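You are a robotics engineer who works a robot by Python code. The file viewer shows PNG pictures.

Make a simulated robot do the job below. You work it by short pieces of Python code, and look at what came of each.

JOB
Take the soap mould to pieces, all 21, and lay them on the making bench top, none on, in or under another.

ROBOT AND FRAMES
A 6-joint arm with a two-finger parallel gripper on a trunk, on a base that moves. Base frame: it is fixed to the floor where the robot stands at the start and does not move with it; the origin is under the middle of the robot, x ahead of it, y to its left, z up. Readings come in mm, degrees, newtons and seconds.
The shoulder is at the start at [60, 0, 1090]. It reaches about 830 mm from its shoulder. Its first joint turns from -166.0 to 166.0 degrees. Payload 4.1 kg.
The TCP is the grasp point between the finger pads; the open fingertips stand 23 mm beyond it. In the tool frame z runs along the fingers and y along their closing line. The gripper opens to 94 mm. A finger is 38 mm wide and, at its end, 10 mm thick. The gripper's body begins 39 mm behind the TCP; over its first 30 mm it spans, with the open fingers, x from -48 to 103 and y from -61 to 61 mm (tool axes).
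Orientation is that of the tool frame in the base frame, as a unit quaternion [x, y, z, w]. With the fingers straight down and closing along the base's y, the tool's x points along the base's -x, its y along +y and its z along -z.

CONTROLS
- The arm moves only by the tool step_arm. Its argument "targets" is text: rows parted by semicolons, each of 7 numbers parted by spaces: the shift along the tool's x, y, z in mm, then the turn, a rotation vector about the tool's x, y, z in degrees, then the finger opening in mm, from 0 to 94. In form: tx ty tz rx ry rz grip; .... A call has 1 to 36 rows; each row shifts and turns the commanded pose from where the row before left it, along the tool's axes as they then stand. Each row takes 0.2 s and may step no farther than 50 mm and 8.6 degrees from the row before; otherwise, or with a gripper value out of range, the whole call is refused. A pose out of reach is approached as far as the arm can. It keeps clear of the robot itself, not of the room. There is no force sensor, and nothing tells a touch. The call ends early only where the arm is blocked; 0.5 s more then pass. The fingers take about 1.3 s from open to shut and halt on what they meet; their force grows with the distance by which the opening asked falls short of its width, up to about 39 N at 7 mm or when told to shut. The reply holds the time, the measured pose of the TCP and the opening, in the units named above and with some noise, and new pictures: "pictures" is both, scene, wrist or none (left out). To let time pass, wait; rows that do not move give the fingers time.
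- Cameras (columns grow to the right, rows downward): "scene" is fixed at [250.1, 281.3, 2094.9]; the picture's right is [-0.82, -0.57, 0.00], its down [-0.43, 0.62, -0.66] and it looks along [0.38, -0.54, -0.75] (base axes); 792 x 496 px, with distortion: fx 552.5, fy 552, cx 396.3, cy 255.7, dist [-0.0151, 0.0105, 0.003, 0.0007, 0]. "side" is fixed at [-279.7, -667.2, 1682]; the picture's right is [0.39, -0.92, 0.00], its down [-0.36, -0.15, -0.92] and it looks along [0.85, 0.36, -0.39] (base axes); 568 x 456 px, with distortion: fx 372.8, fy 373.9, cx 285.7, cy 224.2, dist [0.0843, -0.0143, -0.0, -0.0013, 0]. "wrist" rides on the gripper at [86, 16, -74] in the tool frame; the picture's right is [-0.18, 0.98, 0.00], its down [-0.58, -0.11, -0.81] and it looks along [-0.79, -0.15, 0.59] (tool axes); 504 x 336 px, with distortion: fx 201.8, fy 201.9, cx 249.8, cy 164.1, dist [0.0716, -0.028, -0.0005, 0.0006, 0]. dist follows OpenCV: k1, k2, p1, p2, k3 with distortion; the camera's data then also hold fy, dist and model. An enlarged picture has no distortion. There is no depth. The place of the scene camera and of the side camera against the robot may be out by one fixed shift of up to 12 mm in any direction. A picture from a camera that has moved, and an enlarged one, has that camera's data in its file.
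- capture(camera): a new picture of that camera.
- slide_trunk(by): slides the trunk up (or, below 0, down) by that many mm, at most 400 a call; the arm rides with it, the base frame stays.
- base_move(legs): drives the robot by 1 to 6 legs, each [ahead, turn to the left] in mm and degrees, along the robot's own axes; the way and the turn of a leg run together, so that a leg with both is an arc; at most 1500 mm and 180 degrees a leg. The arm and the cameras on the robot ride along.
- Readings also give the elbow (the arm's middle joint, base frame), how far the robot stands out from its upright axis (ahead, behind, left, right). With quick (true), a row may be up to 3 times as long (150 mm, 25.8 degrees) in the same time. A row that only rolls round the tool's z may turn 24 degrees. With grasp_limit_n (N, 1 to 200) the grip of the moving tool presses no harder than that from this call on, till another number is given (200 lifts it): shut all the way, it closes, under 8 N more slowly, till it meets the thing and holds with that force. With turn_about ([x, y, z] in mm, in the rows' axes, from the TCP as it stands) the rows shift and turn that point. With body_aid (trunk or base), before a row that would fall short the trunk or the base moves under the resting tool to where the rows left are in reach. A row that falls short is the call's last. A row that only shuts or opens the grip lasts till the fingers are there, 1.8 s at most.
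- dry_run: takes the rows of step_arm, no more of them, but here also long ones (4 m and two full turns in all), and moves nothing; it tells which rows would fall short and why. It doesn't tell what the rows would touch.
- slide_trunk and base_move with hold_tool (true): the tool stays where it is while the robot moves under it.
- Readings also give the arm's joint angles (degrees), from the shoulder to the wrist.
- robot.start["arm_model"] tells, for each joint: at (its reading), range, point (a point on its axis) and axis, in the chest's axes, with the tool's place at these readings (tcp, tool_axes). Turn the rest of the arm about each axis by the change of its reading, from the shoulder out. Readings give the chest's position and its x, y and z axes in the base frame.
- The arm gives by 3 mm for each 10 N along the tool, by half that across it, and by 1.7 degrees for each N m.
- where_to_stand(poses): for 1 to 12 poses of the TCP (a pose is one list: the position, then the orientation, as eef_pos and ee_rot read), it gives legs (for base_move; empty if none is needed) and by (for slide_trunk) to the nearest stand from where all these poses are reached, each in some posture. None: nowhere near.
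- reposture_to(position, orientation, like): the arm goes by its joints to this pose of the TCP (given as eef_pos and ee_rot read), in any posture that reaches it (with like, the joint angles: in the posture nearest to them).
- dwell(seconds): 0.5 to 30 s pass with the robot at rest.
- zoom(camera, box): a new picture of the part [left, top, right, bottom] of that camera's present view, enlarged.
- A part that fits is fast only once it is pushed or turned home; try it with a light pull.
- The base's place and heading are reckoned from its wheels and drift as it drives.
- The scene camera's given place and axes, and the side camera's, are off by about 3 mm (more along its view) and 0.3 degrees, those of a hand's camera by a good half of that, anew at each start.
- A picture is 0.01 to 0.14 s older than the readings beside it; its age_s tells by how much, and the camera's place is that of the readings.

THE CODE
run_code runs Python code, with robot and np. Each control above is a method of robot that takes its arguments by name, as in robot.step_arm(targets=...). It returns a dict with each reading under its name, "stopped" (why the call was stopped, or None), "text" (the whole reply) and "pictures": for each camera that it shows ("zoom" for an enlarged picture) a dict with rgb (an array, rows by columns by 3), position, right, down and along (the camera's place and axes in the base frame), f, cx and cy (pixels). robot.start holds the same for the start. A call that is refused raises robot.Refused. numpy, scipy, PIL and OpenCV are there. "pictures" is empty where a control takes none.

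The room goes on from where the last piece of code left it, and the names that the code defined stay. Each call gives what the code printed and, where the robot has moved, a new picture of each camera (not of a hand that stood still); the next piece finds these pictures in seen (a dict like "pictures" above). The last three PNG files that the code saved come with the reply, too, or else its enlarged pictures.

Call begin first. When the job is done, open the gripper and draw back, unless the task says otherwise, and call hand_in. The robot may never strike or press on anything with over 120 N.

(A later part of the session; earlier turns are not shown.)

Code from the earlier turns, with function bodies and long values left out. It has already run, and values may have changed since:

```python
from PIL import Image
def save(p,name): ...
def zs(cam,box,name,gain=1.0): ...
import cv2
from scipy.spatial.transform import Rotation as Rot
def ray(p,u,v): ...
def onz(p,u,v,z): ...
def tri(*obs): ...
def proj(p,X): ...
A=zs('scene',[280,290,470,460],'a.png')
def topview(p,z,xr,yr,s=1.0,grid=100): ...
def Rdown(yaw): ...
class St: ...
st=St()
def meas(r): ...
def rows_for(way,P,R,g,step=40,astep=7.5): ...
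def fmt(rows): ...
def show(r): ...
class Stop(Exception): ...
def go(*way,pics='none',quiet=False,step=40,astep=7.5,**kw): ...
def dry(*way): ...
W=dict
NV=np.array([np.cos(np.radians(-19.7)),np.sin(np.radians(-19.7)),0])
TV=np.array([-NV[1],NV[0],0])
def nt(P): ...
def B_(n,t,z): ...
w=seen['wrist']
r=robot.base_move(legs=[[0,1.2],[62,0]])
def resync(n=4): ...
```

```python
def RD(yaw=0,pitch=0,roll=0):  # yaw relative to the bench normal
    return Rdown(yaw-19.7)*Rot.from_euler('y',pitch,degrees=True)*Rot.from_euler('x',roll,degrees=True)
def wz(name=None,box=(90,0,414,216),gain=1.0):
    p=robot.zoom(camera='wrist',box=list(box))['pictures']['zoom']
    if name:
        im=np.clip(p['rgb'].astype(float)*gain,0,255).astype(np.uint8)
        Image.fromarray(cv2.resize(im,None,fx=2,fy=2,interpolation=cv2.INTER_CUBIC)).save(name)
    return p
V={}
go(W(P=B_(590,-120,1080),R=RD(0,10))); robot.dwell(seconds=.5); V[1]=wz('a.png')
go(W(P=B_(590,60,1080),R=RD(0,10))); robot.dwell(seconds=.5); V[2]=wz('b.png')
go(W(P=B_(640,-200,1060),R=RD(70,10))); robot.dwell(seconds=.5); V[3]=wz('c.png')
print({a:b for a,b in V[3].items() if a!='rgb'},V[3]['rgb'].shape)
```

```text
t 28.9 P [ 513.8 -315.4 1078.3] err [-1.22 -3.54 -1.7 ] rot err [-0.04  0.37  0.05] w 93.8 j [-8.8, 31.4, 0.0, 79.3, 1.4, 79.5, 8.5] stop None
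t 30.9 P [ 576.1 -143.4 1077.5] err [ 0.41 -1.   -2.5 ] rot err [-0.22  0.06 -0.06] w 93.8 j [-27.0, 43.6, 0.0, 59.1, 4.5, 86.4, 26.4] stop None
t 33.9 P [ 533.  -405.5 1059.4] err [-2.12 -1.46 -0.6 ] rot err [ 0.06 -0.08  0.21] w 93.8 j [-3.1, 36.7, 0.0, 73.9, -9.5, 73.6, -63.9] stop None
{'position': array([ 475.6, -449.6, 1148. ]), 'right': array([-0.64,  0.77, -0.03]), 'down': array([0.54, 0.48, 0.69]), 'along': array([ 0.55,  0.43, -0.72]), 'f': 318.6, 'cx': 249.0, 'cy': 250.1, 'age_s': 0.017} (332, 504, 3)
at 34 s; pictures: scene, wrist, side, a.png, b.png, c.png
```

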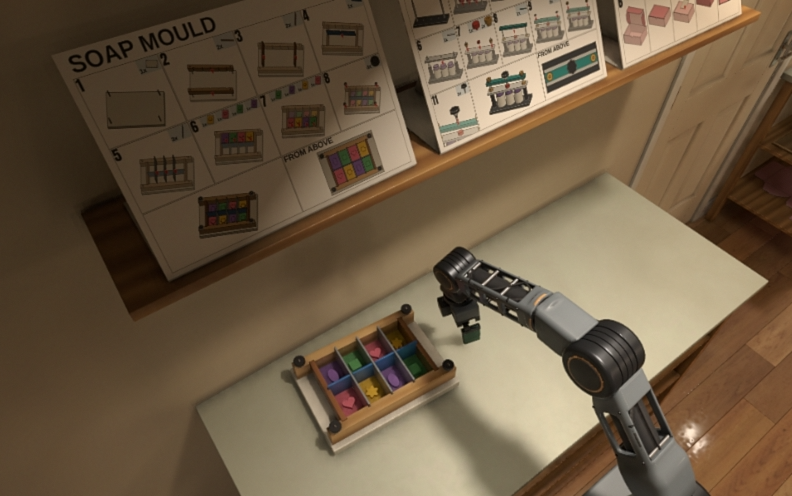

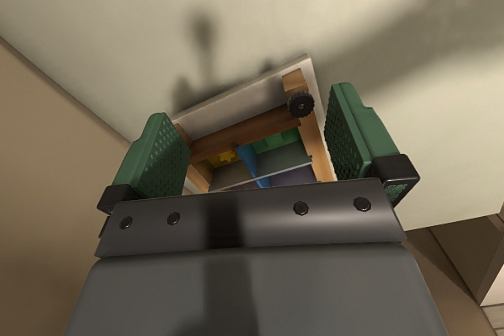

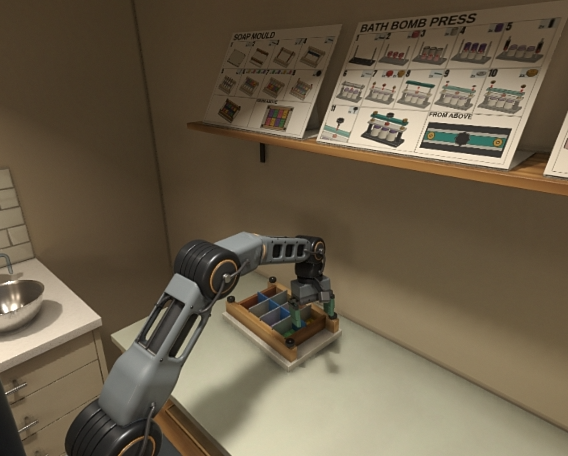

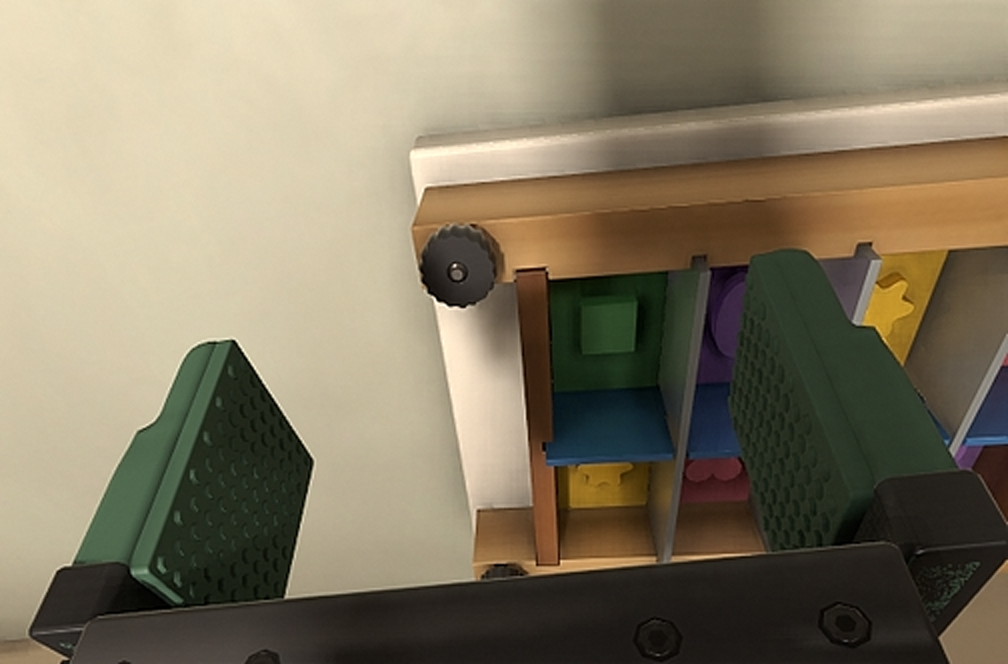

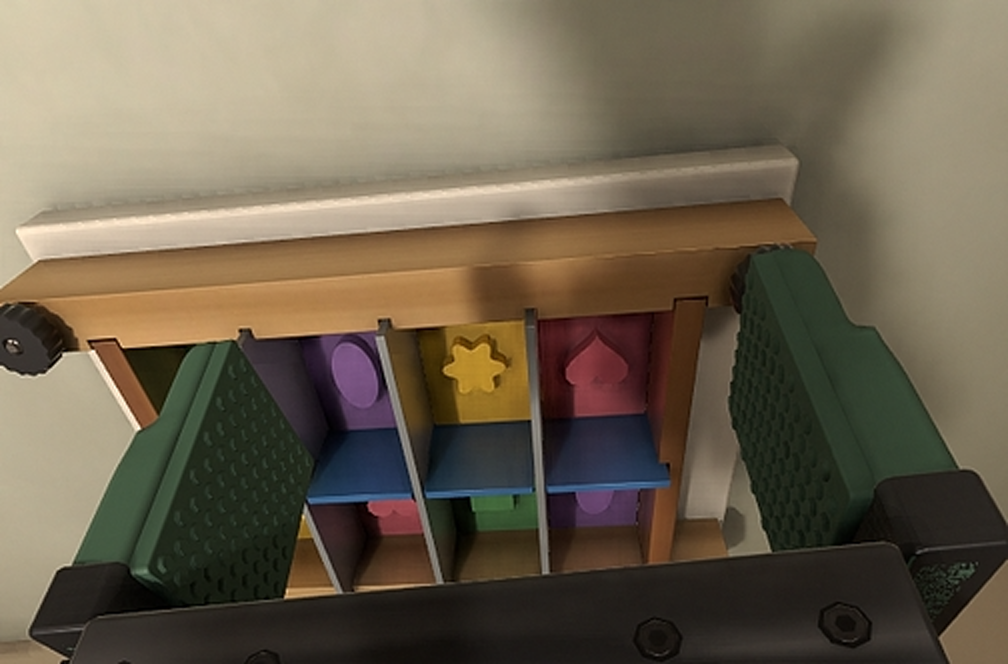

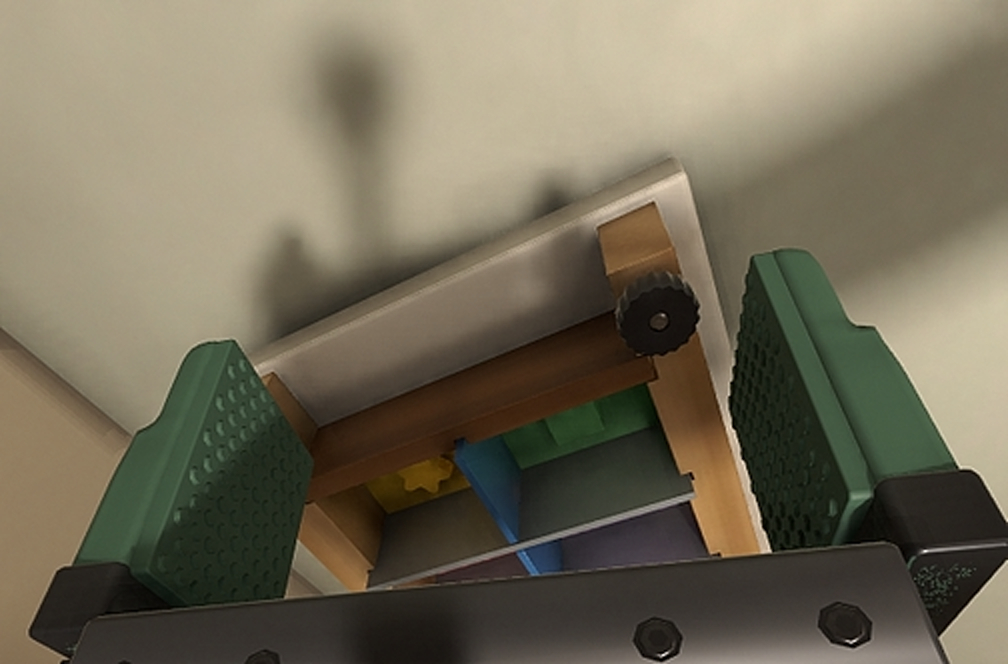

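```python
def o2(p,u,v): return (p,(u+.5)/2-.5,(v+.5)/2-.5)
def T(name,*obs):
    X,e=tri(*[o2(*o) for o in obs]); print(name,'xyz',X,'nt',nt(X),'res',e); return X
T('stud NR',(V[1],457,272),(V[2],12,346),(V[3],659,321))
T('wall bottom NR',(V[1],426,188),(V[2],37,260),(V[3],655,203))
T('wall top NR',(V[1],413,229),(V[3],671,252))
T('base top NR',(V[1],411,153),(V[2],16,231),(V[3],686,172))
T('base bot NR',(V[1],418,137),(V[2],42,212),(V[3],672,158))
T('endwall corner',(V[1],548,268),(V[2],117,339),(V[3],654,379))
T('spine end',(V[1],547,465),(V[3],455,453))
T('div1 near end',(V[1],702,268),(V[2],245,341),(V[3],692,494))
T('div2 near end',(V[1],873,261),(V[2],382,335))
print(nt(np.array([530.4,-336.7,947.8])))
```

```text
stud NR xyz [ 526.02 -344.01  946.38] nt [ 611.2  -146.56  946.38] res [0.44 0.56 0.57]
wall bottom NR xyz [ 508.8  -353.58  889.29] nt [ 598.21 -161.37  889.29] res [0.59 0.8  0.71]
wall top NR xyz [ 509.79 -353.7   933.52] nt [ 599.18 -161.15  933.52] res [0.82 0.82]
base top NR xyz [ 495.28 -352.2   886.1 ] nt [ 585.01 -164.63  886.1 ] res [0.61 0.39 0.42]
base bot NR xyz [ 495.69 -352.27  864.05] nt [ 585.43 -164.56  864.05] res [0.49 0.89 1.2 ]
endwall corner xyz [ 547.2  -317.98  930.73] nt [ 622.36 -114.91  930.73] res [0.51 0.67 0.99]
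spine end xyz [ 623.7  -358.91  942.5 ] nt [ 708.19 -127.66  942.5 ] res [0.99 0.99]
div1 near end xyz [ 572.1  -266.12  938.94] nt [628.33 -57.69 938.94] res [2.35 1.35 2.05]
div2 near end xyz [ 597.38 -214.53  938.61] nt [634.73  -0.6  938.61] res [0.57 0.57]
[ 612.86 -138.2   947.8 ]
at 34 s; pictures: none, as the robot has not moved
```

```python
def sample(p,P):
    sh=P.shape[:-1]; c=P.reshape(-1,3)-p['position']; c=np.stack([c@p['right'],c@p['down'],c@p['along']],1)
    x=c[:,0]/c[:,2];y=c[:,1]/c[:,2]
    if p.get('dist') is not None:
        k1,k2,p1,p2,k3=p['dist'];r2=x*x+y*y;f=1+k1*r2+k2*r2**2+k3*r2**3
        bad=r2>2.6
        x,y=x*f+2*p1*x*y+p2*(r2+2*x*x),y*f+p1*(r2+2*y*y)+2*p2*x*y
        x[bad]=-99
    x[c[:,2]<1]=-99
    u=(x*p['f']+p['cx']).reshape(sh).astype(np.float32);v=(y*p.get('fy',p['f'])+p['cy']).reshape(sh).astype(np.float32)
    return cv2.remap(p['rgb'],u,v,cv2.INTER_CUBIC)
def tv(p,z,nr,tr,s=3,grid=20,F=None,gain=1.0,name=None):
    F=F or B_
    O=F(0,0,z);e1=F(1,0,z)-O;e2=F(0,1,z)-O
    ns=np.arange(nr[1],nr[0],-1/s); ts=np.arange(tr[1],tr[0],-1/s)
    Tt,Nn=np.meshgrid(ts,ns); P=O+Nn[...,None]*e1+Tt[...,None]*e2
    im=np.clip(sample(p,P).astype(float)*gain,0,255).astype(np.uint8)
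    if grid:
        ov=im.copy()
        for g in range(int(np.ceil(nr[0]/grid))*grid,int(nr[1]),grid):
            r=int(round((nr[1]-g)*s));cv2.line(ov,(0,r),(im.shape[1],r),(0,255,255),1)
        for g in range(int(np.ceil(tr[0]/grid))*grid,int(tr[1]),grid):
            c_=int(round((tr[1]-g)*s));cv2.line(ov,(c_,0),(c_,im.shape[0]),(0,255,255),1)
        im=cv2.addWeighted(im,.7,ov,.3,0)
        for g in range(int(np.ceil(nr[0]/grid))*grid,int(nr[1]),grid):
            cv2.putText(im,str(g),(2,int(round((nr[1]-g)*s))-2),0,.4,(255,0,0),1)
        for g in range(int(np.ceil(tr[0]/grid))*grid,int(tr[1]),grid):
            cv2.putText(im,str(g),(int(round((tr[1]-g)*s))+2,12),0,.4,(255,0,0),1)
    if name: Image.fromarray(im).save(name)
    return im
tv(V[1],932.5,(560,860),(-200,200),name='a.png');tv(V[2],932.5,(560,860),(-200,200),name='b.png');tv(A,934,(560,860),(-200,200),name='c.png');
```

```text
at 34 s; pictures: a.png, b.png, c.png
```

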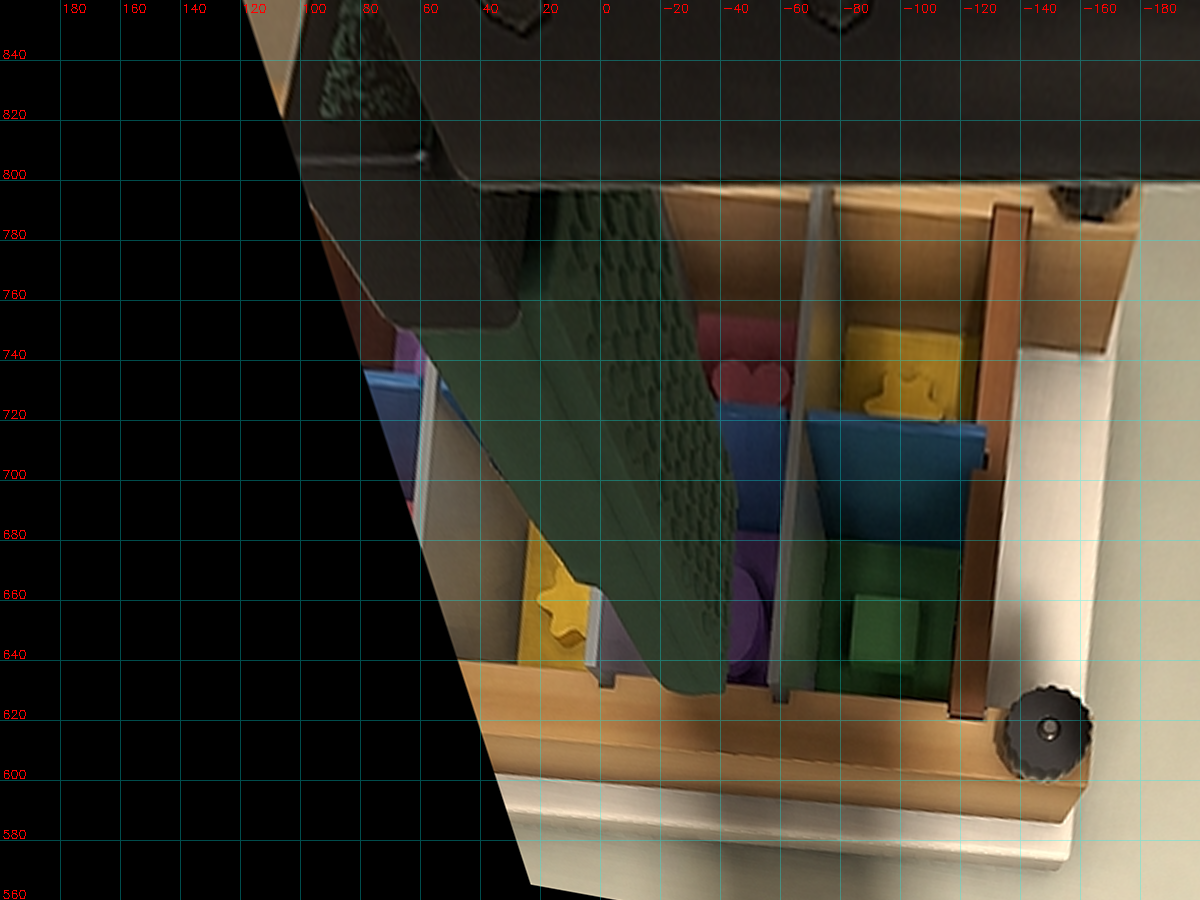

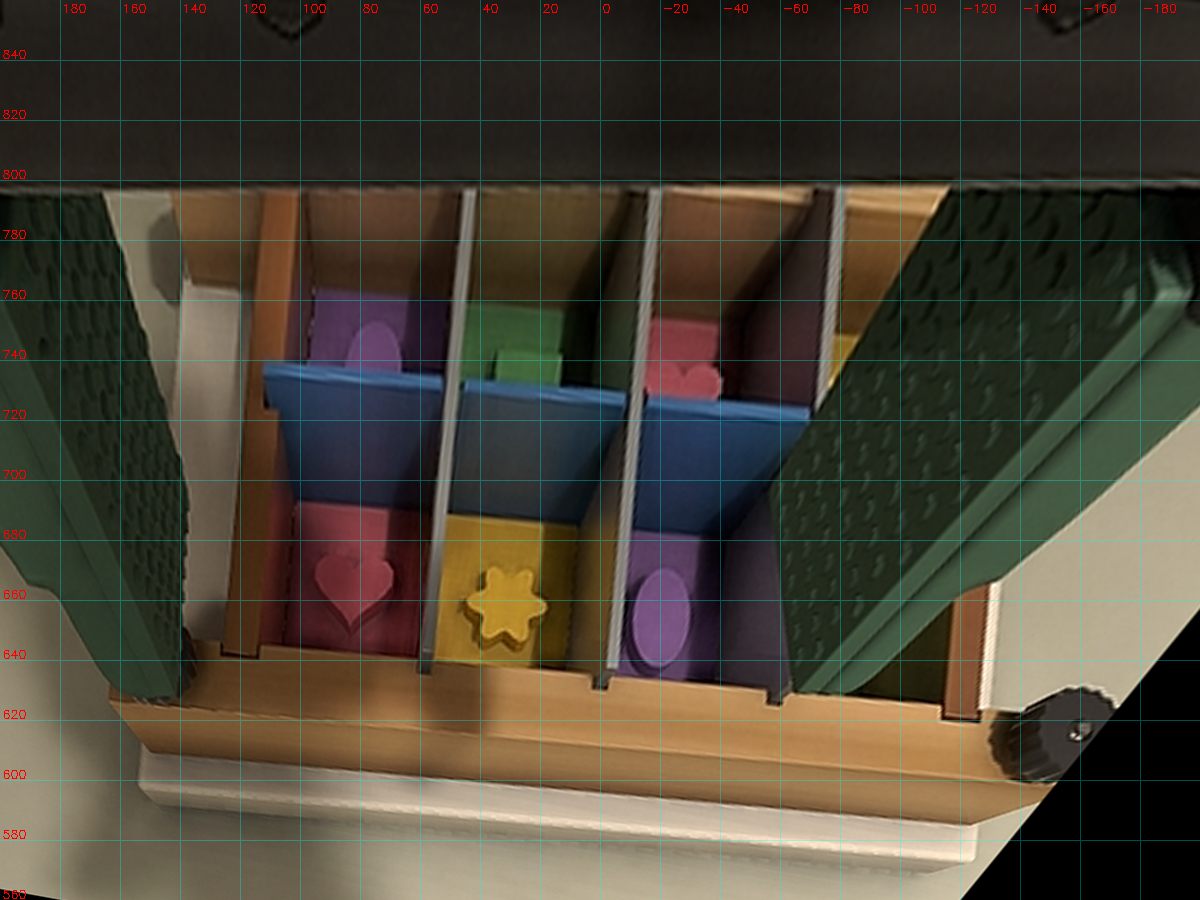

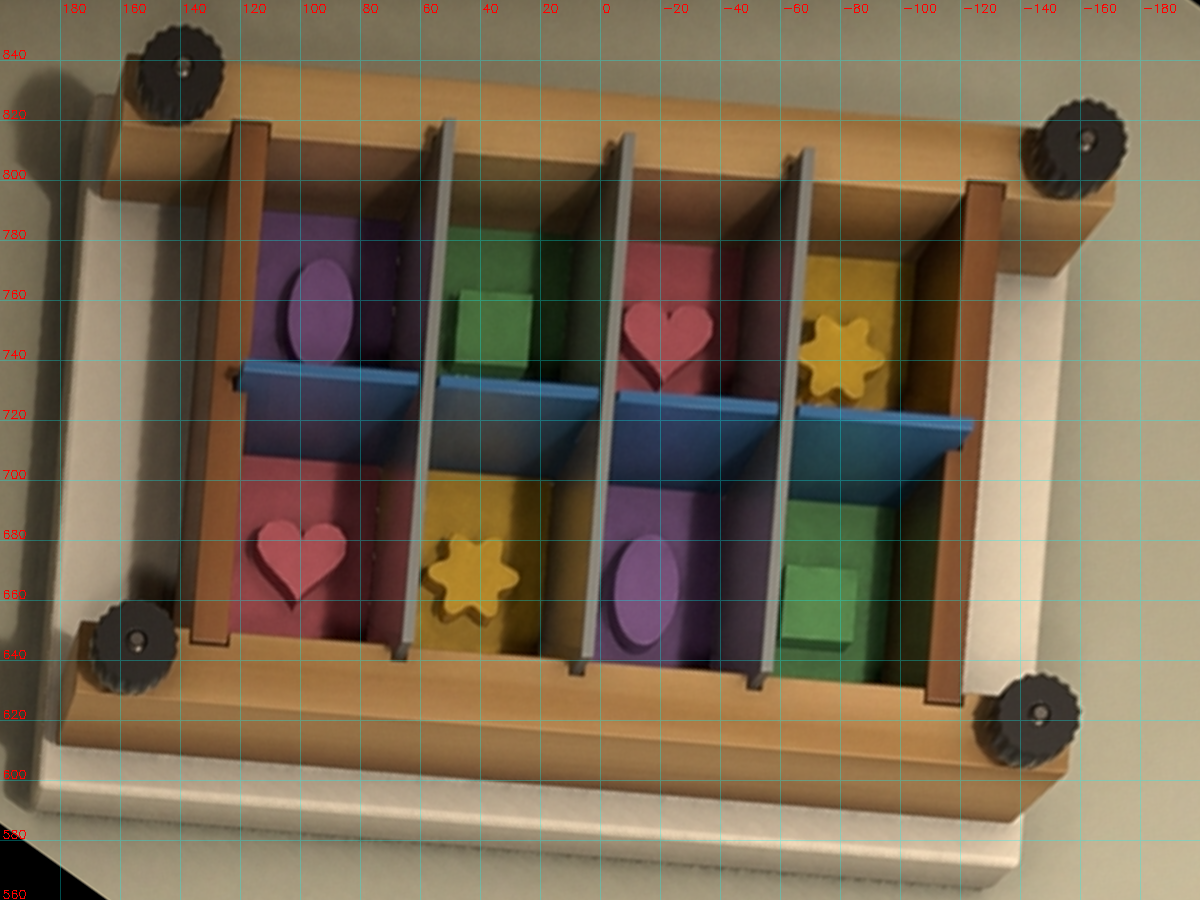

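```python
def trim(tol=0.4,n=3,quiet=False):
    # in free air only: null the gap between the aim and the measured pose
    for i in range(n):
        r=robot.dwell(seconds=.5); P,R=meas(r); e=st.P-P; rv=np.degrees((R.inv()*st.R).as_rotvec())
        if not quiet: print('  trim',e,rv)
        if np.linalg.norm(e)<tol and np.linalg.norm(rv)<0.25: break
        if np.linalg.norm(rv)<0.2: rv=rv*0
        d=st.R.inv().apply(e)
        r=robot.step_arm(targets=fmt([(list(d)+list(rv)+[st.g],)]),pictures='none')
    st.last=r
    return r
go(W(P=B_(626,30,1040),R=RD(85.3),g=46)); trim()
go(W(P=B_(626,30,975)),step=20); trim()
p=wz('a.png'); 
tv(p,932.5,(560,700),(-40,120),s=6,grid=10,name='b.png');
```

```text
t 36.0 P [ 598.2 -183.7 1037.8] err [-1.27 -0.92 -2.2 ] rot err [-0.22  0.13 -0.35] w 45.6 j [-24.1, 43.1, 0.0, 66.3, -0.1, 70.8, -60.8] stop None
  trim [1.27 1.22 1.9 ] [ 0.12 -0.19 -0.35]
  trim [-1.43 -0.18  0.5 ] [ 0.06 -0.1   0.16]
  trim [-0.13  0.72 -0.5 ] [ 0.06 -0.1   0.16]
t 40.2 P [ 600.1 -181.2  976.3] err [0.63 1.58 1.3 ] rot err [-0.06  0.1   0.16] w 45.6 j [-24.4, 47.4, 0.0, 69.7, 0.0, 63.0, -61.1] stop None
  trim [-0.73 -1.58 -1.5 ] [ 0.06 -0.1   0.16]
  trim [-0.03  0.02  1.4 ] [ 0.06 -0.1   0.16]
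  trim [-0.33  0.32 -2.2 ] [ 0.06 -0.1   0.16]
at 43 s; pictures: scene, wrist, side, a.png, b.png
```

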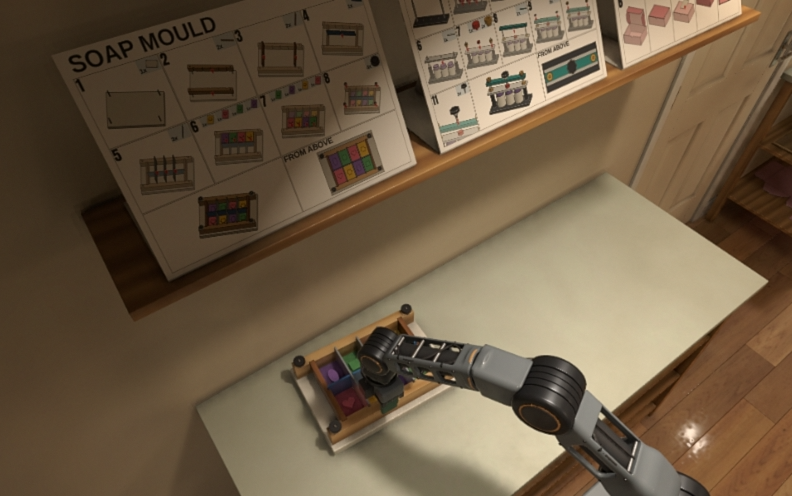

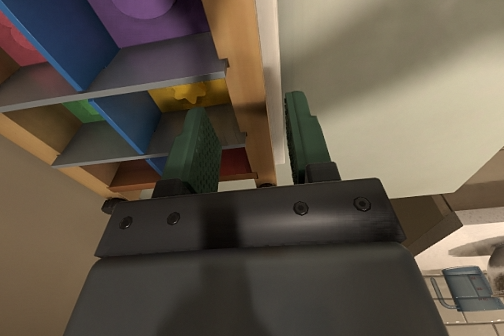

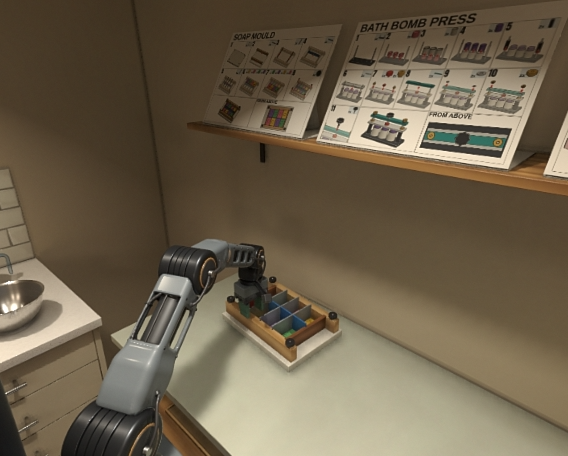

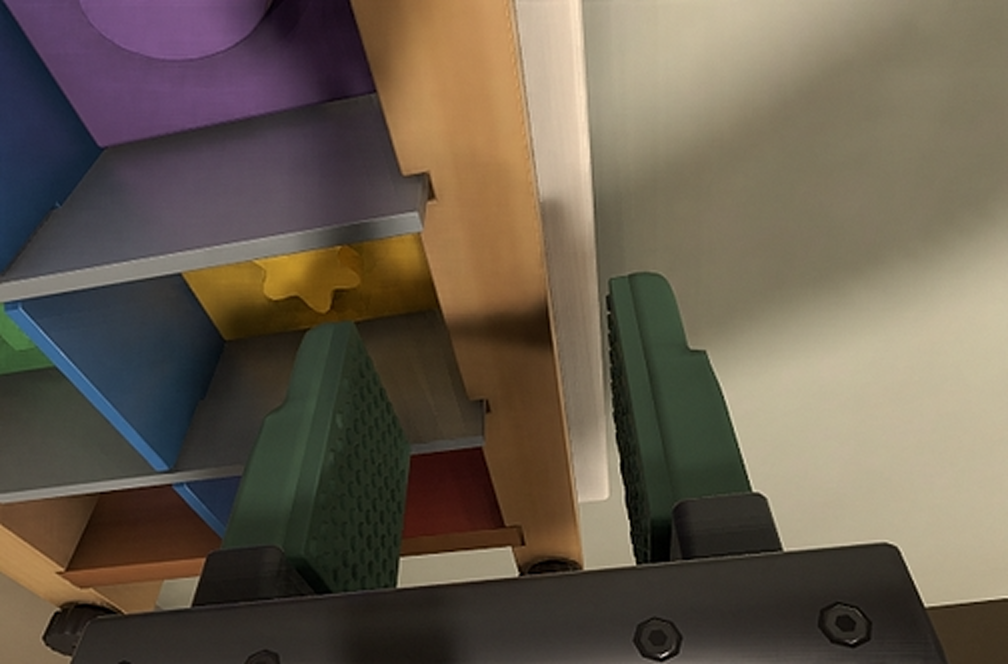

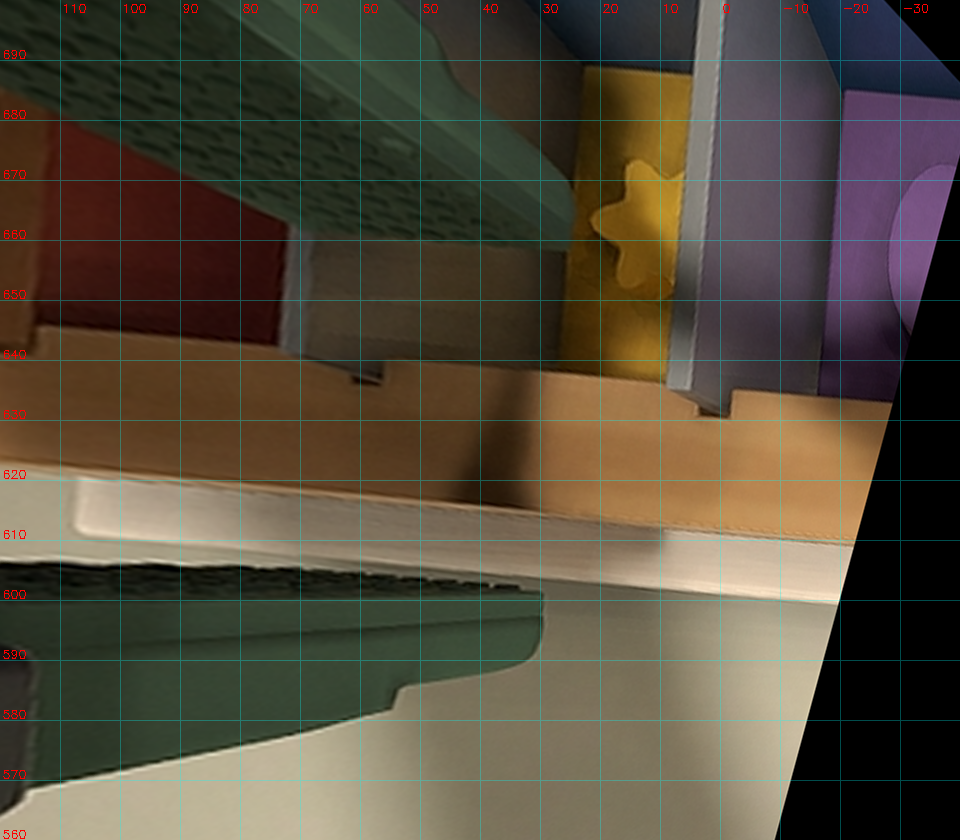

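```python
go(W(P=B_(626.3,30,932)),step=10)
r=go(W(g=0),grasp_limit_n=200)
r=go(W(P=B_(586.3,30,932)),step=6)
p=wz('a.png')
```

```text
t 44.7 P [ 597.7 -180.9  931.3] err [-2.06  1.98 -0.7 ] rot err [-0.06  0.1   0.16] w 45.6 j [-24.3, 50.8, 0.0, 71.7, 0.0, 57.6, -61.2] stop None
t 45.8 P [ 599.4 -181.5  931.6] err [-0.36  1.38 -0.4 ] rot err [ 0.12 -0.19 -0.51] w 23.7 j [-24.2, 50.9, 0.0, 71.6, 0.2, 57.3, -60.8] stop None
t 47.7 P [ 567.  -173.8  931.6] err [ 4.9  -4.41 -0.4 ] rot err [ 0.15 -0.45  1.4 ] w 23.6 j [-25.5, 44.8, 0.0, 82.7, 0.2, 52.0, -61.2] stop None
at 48 s; pictures: scene, wrist, side, a.png
```

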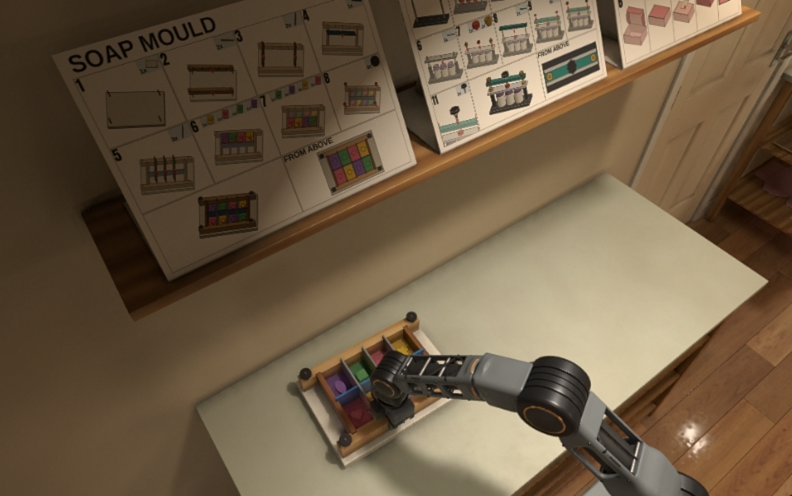

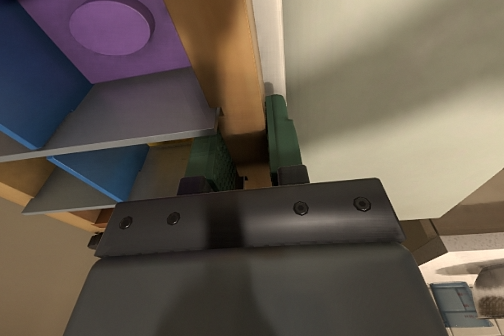

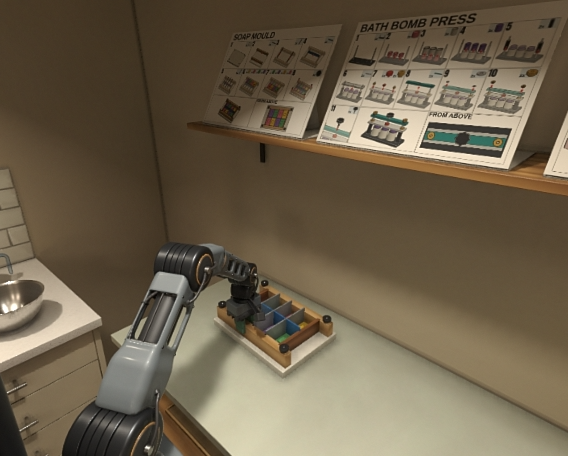

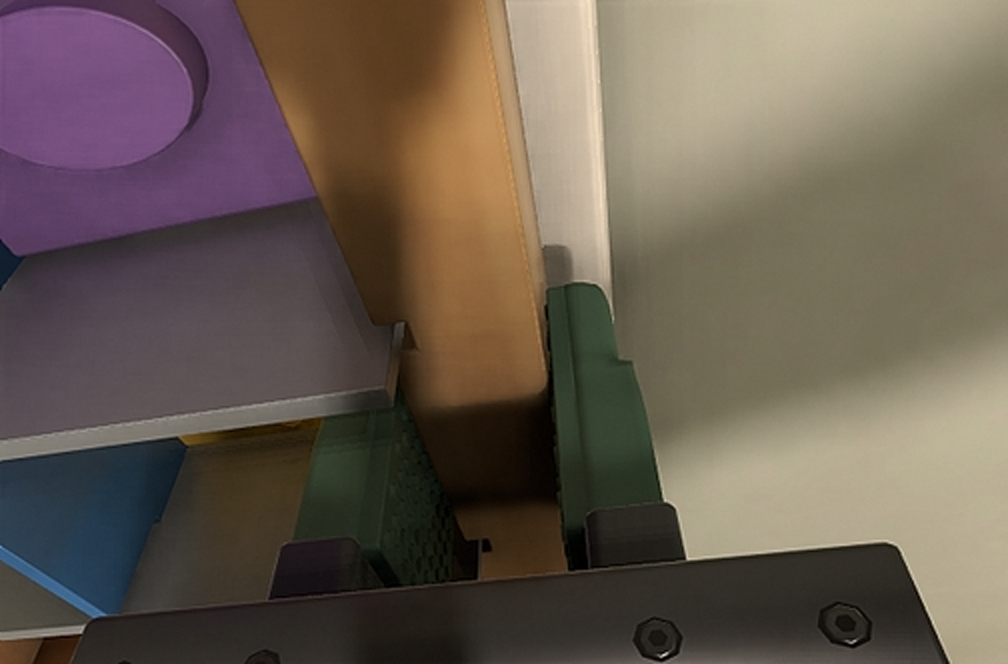

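```python
r=go(W(P=B_(480,47,932),R=RD(87)),step=8)
r=go(W(P=B_(379,60,932),R=RD(88.5)),step=8)
P,R=meas(r); print(nt(P))
# relax the pull before opening
r=go(W(P=[P[0],P[1],932],R=RD(89.5)),step=8)
r=go(W(g=40))
r=go(W(P=st.P+[0,0,70]),step=12)
r=go(W(P=B_(400,-200,1120),R=RD(0),g=94))
```

```text
t 50.9 P [ 472.4 -119.5  931.1] err [ 4.65 -1.94 -0.9 ] rot err [ 0.16 -0.44  0.53] w 23.6 j [-33.5, 32.1, 0.0, 105.7, 0.0, 41.6, -54.1] stop None
t 54.0 P [380.2 -75.4 932. ] err [ 3.16 -4.13  0.  ] rot err [ 0.26 -0.38  0.33] w 23.6 j [-43.6, 22.9, 0.0, 121.9, 0.0, 34.7, -45.2] stop None
[383.36  57.18 932.  ]
t 54.4 P [380.3 -75.4 932. ] err [0.1 0.  0. ] rot err [ 0.29 -0.22 -0.67] w 23.8 j [-43.3, 23.0, 0.0, 121.8, 0.2, 34.7, -45.7] stop None
t 55.1 P [378.8 -76.5 928.7] err [-1.4 -1.1 -3.3] rot err [0.09 0.07 0.25] w 39.8 j [-43.2, 23.2, 0.0, 122.1, 0.0, 34.8, -46.4] stop None
t 56.8 P [ 379.4  -75.4 1000.7] err [-0.8  0.  -1.3] rot err [ 0.   -0.    0.25] w 39.8 j [-43.3, 13.9, 0.0, 119.8, 0.0, 46.3, -46.5] stop None
t 59.8 P [ 307.1 -327.  1119. ] err [-2.07 -3.87 -1.  ] rot err [ 0.03 -0.47  0.36] w 93.5 j [0.2, -12.2, 0.0, 126.7, 0.1, 65.0, -0.4] stop None
at 60 s; pictures: scene, wrist, side
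```

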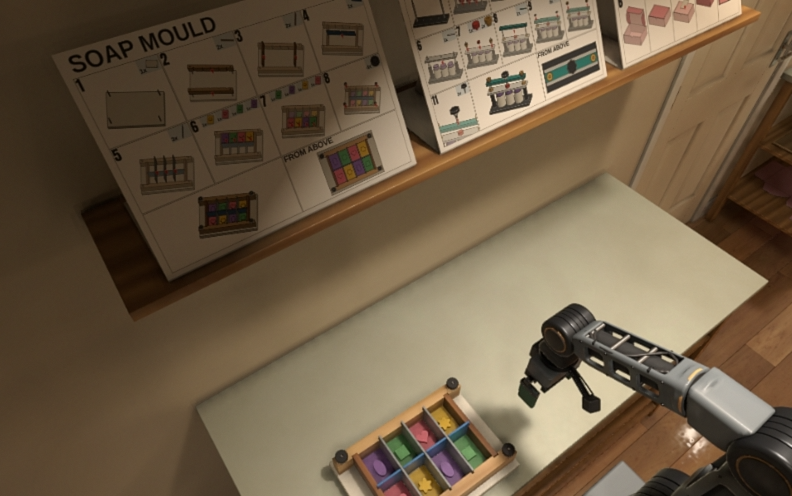

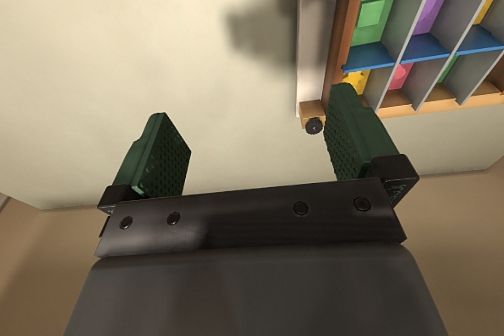

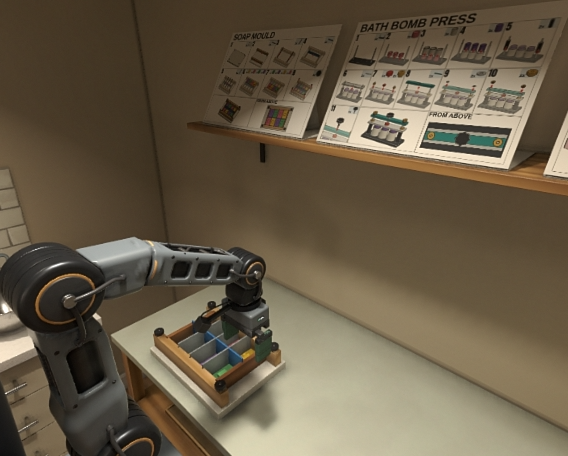

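```python
def shot(box=(90,0,414,216)):
    r=robot.dwell(seconds=.5); p=wz(box=box); p['tcp'],p['R']=meas(r); return p
ims=[];NS=[]
for yaw in (-80,0,90,):
    go(W(P=B_(571,-122,1000),R=RD(yaw),g=70),astep=8.5)
    p=shot(); NS.append(p); print(nt(p['tcp']))
    ims.append(tv(p,946,(541,601),(-152,-92),s=7,grid=10,gain=1.6))
Image.fromarray(np.hstack(ims)).save('a.png')
wz('b.png',box=(190,40,310,120),gain=1.6);
```

```text
t 62.2 P [ 494.2 -307.   996.8] err [-2.25  0.34 -3.2 ] rot err [ 0.24 -0.1   0.29] w 69.6 j [-9.8, 28.0, 0.0, 99.1, 0.2, 52.8, 89.5] stop None
[ 568.83 -122.63  996.7 ]
t 65.2 P [ 495.3 -307.1  997.2] err [-1.15  0.24 -2.8 ] rot err [-0.06 -0.34  0.25] w 69.6 j [-9.9, 27.9, 0.0, 99.1, 0.1, 52.7, 9.7] stop None
[ 570.34 -122.09  997.4 ]
t 68.2 P [ 494.5 -306.9  998.9] err [-1.95  0.44 -1.1 ] rot err [ 0.13 -0.19  0.48] w 69.6 j [-9.8, 27.9, 0.0, 99.0, 0.2, 52.8, -80.8] stop None
[ 569.11 -122.21  998.8 ]
at 69 s; pictures: scene, wrist, side, a.png, b.png
```

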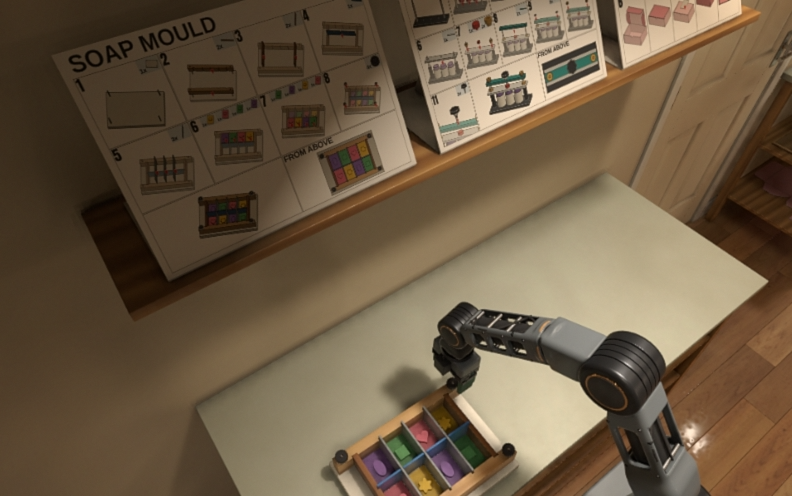

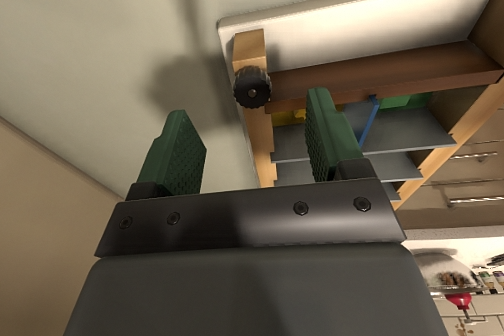

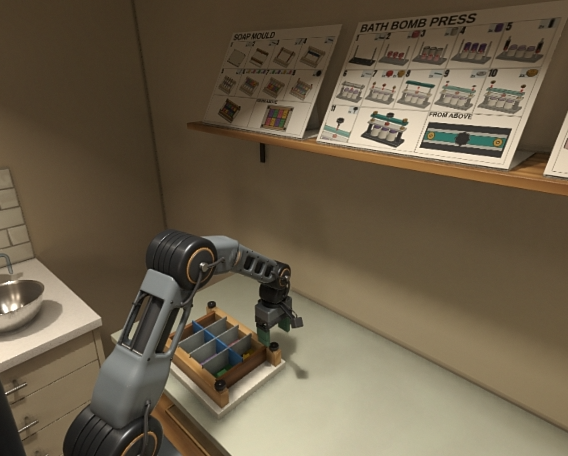

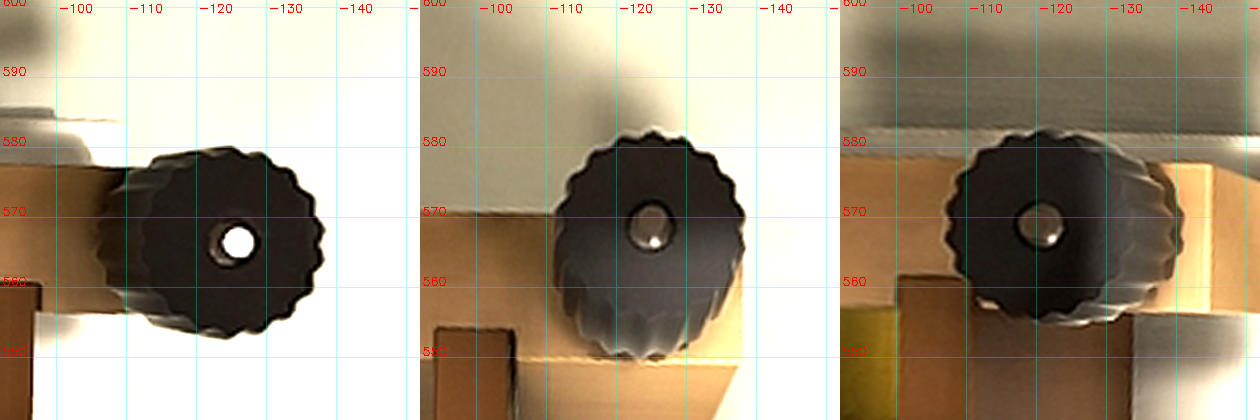

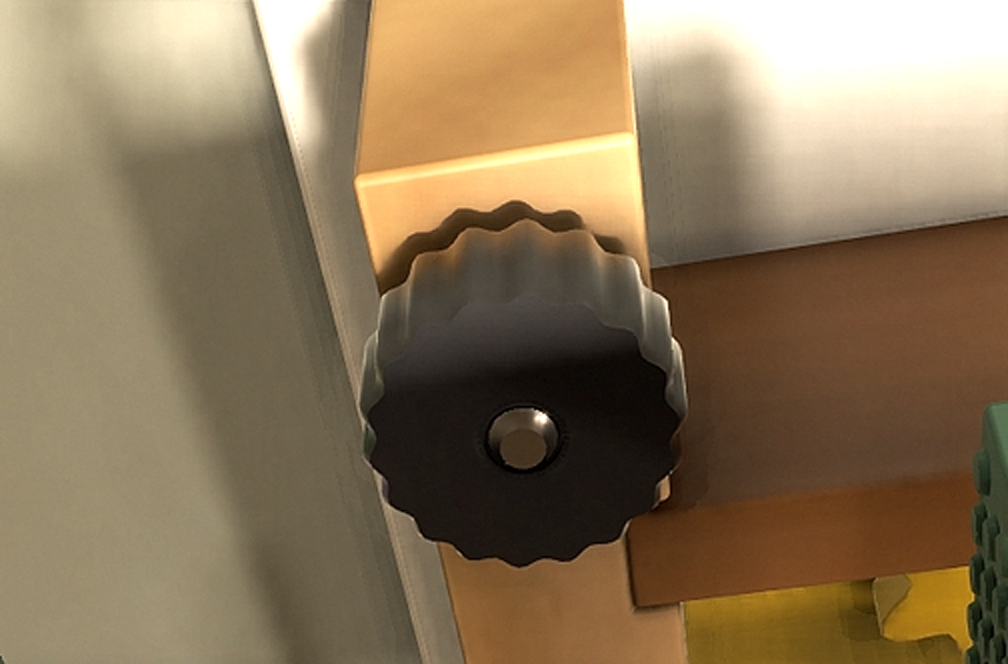

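```python
from scipy.optimize import least_squares
def nutfit(p,X0,dbg=None):
    X=np.array(X0,float)
    for it in range(3):
        look=X-p['position']; a0=np.arctan2(look[1],look[0])
        an=a0+np.radians(np.arange(-95,96,2.5)); rr=np.arange(7,20,.1)
        P=X+np.stack([np.cos(an)[:,None]*rr,np.sin(an)[:,None]*rr,0*an[:,None]*rr],-1)
        im=sample(p,P).astype(float); g=cv2.GaussianBlur(np.log(im[...,0]+25),(9,1),2)
        d=np.diff(g,axis=1); k=d.argmax(1); pts=P[np.arange(len(an)),k][:,:2]
        f=least_squares(lambda c:np.r_[np.linalg.norm(pts-c[:2],axis=1)-c[2],(c[2]-13.2)*2],[X[0],X[1],13.2],loss='soft_l1',f_scale=.4)
        X[:2]=f.x[:2]
    return X,f.x[2],np.median(abs(f.fun))
X0=B_(567.5,-123,946)
for p in NS: 
    X,rad,res=nutfit(p,X0); print(nt(X),rad,res)
for yaw,pit,off,z in [(160,0,0,1000),(160,0,0,1070),(90,0,0,1070),(90,0,30,985),(0,0,-30,985),(0,0,0,1070),(0,15,20,1010),(-100,0,0,1070),(-100,0,-20,990),(-90,-15,-20,1000)]:
    R=RD(yaw,pit); P=B_(567.5,-123,z)+RD(yaw).apply([off,0,0])
    go(W(P=P,R=R,g=70),astep=8.5,quiet=True)
    p=shot(); NS.append(p); X,rad,res=nutfit(p,X0); print(yaw,pit,off,z,nt(X),rad,res,'aim err',p['tcp']-st.P)
```

```text
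[ 566.4  -124.42  946.  ] 13.338845087031688 0.257618352677893
[ 568.28 -124.85  946.  ] 13.2847801368957 0.26548450365843124
[ 568.82 -120.54  946.  ] 13.148818659366114 0.2896565638083626
160 0 0 1000 [ 566.81 -121.51  946.  ] 13.346751407310823 0.36143386447930226 aim err [-1.92  0.3  -2.5 ]
160 0 0 1070 [ 566.8  -121.15  946.  ] 13.306735568290211 0.3018228176839832 aim err [-3.52  1.   -3.6 ]
90 0 0 1070 [ 568.47 -121.74  946.  ] 13.488859788027963 0.301766320522038 aim err [-1.42  1.2  -1.4 ]
90 0 30 985 [ 567.91 -122.43  946.  ] 13.084767191883525 0.2521293720701312 aim err [-0.81 -0.85 -4.  ]
0 0 -30 985 [ 568.95 -125.15  946.  ] 13.337080381532127 0.2525769313494486 aim err [-1.37  0.72 -1.5 ]
0 0 0 1070 [ 567.41 -124.72  946.  ] 13.506649752909683 0.28420989825896203 aim err [-1.52  1.7  -2.8 ]
0 15 20 1010 [ 566.84 -125.4   946.  ] 13.284547641753097 0.35980587195588587 aim err [ 0.71 -0.54 -2.1 ]
-100 0 0 1070 [ 566.63 -125.29  946.  ] 13.62352012996183 0.26560839353623145 aim err [-1.02 -0.7  -1.7 ]
-100 0 -20 990 [ 566.42 -123.59  946.  ] 13.6460981910208 0.2573116085808964 aim err [-1.11 -0.52 -3.  ]
-90 -15 -20 1000 [ 565.94 -125.55  946.  ] 13.210190245195266 0.2685227102357697 aim err [-0.08  0.03 -1.7 ]
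at 89 s; pictures: scene, wrist, side, 112_zoom.png, 115_zoom.png, 118_zoom.png
```

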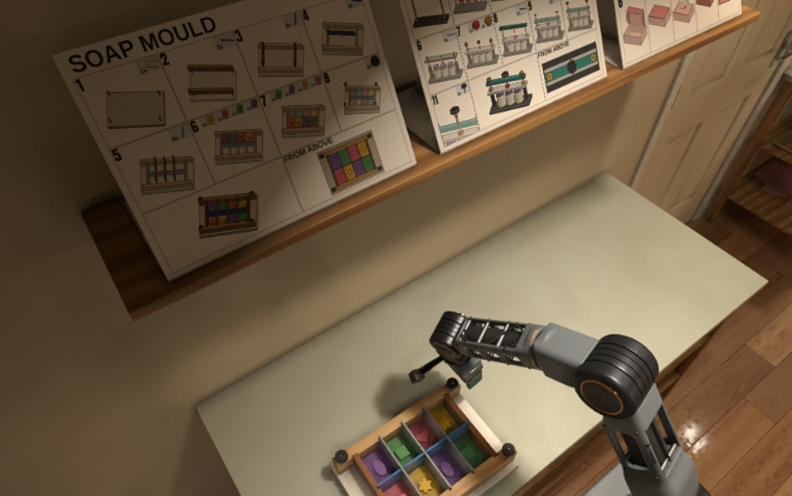

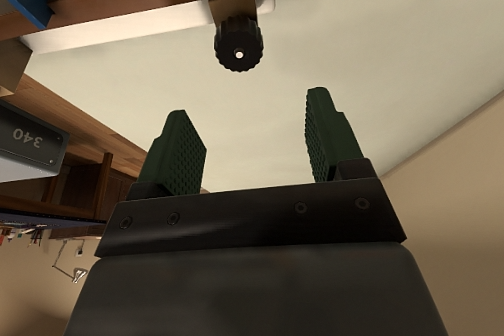

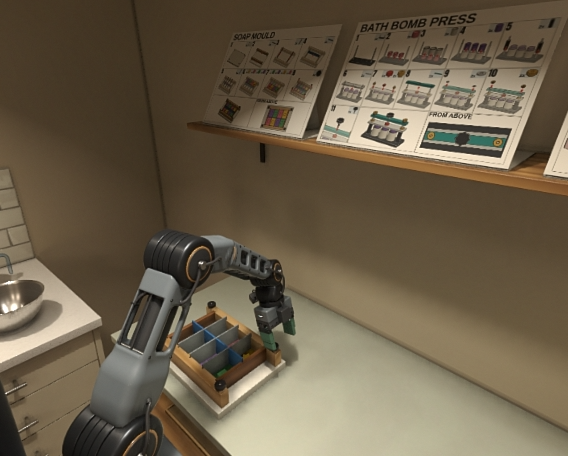

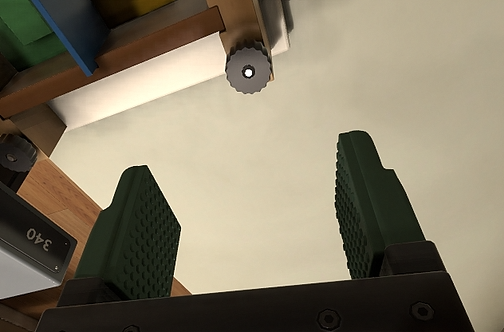

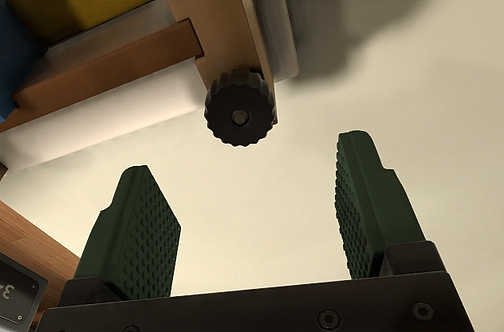

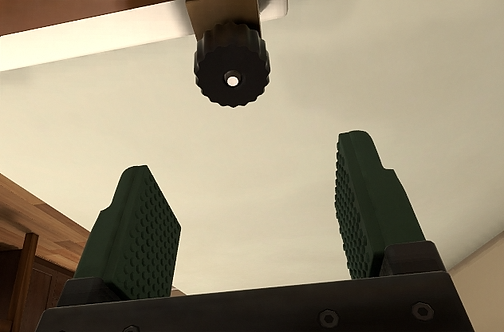

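```python
obs=[]
for p in NS:
    X,rad,res=nutfit(p,X0); obs.append((p,(X-p['position'])/np.linalg.norm(X-p['position'])))
def resid(x):
    out=[]
    for p,d in obs:
        o=p['position']+p['R'].apply(x[3:6]); dd=(p['R']*Rot.from_rotvec(np.radians(x[6:9]))*p['R'].inv()).apply(d)
        v=x[:3]-o; out+=list((v-dd*(v@dd))/0.6)
    return np.r_[out,x[3:6]/1.7,x[6:9]/0.2]
f=least_squares(resid,np.r_[X0,np.zeros(6)]); print(nt(f.x[:3]),f.x[3:],np.std(f.fun[:-6])*.6, np.sqrt(np.diag(np.linalg.inv(f.jac.T@f.jac))))
HE=f.x[3:].copy(); NUT_FR=f.x[:3].copy()
def fixcam(p):
    q=dict(p); R=p['R']; q['position']=p['position']+R.apply(HE[:3]); D_=R*Rot.from_rotvec(np.radians(HE[3:]))*R.inv()
    for k in('right','down','along'): q[k]=D_.apply(p[k])
    return q
def shot(box=(90,0,414,216),name=None,gain=1.0):
    r=robot.dwell(seconds=.5); p=wz(name=name,box=box,gain=gain); p['tcp'],p['R']=meas(r); st.last=r; return fixcam(p)
e=np.array([-1.35,0.2,-2.4])
st.P=st.P+e
go(W(P=B_(567,-123,1010),R=RD(-90)))
wz('a.png');
```

```text
[ 567.27 -123.33  948.19] [ 1.04  1.25 -1.89  0.01 -0.01 -0.03] 0.4568177453706038 [0.18 0.19 1.71 0.9  0.53 1.32 0.16 0.16 0.19]
t 90.3 P [ 493.1 -305.5 1012.3] err [0.75 1.43 2.3 ] rot err [ 0.07 -0.09  0.48] w 69.6 j [-9.9, 26.4, 0.0, 98.8, 0.1, 54.6, 99.5] stop None
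at 90 s; pictures: scene, wrist, side, a.png
```

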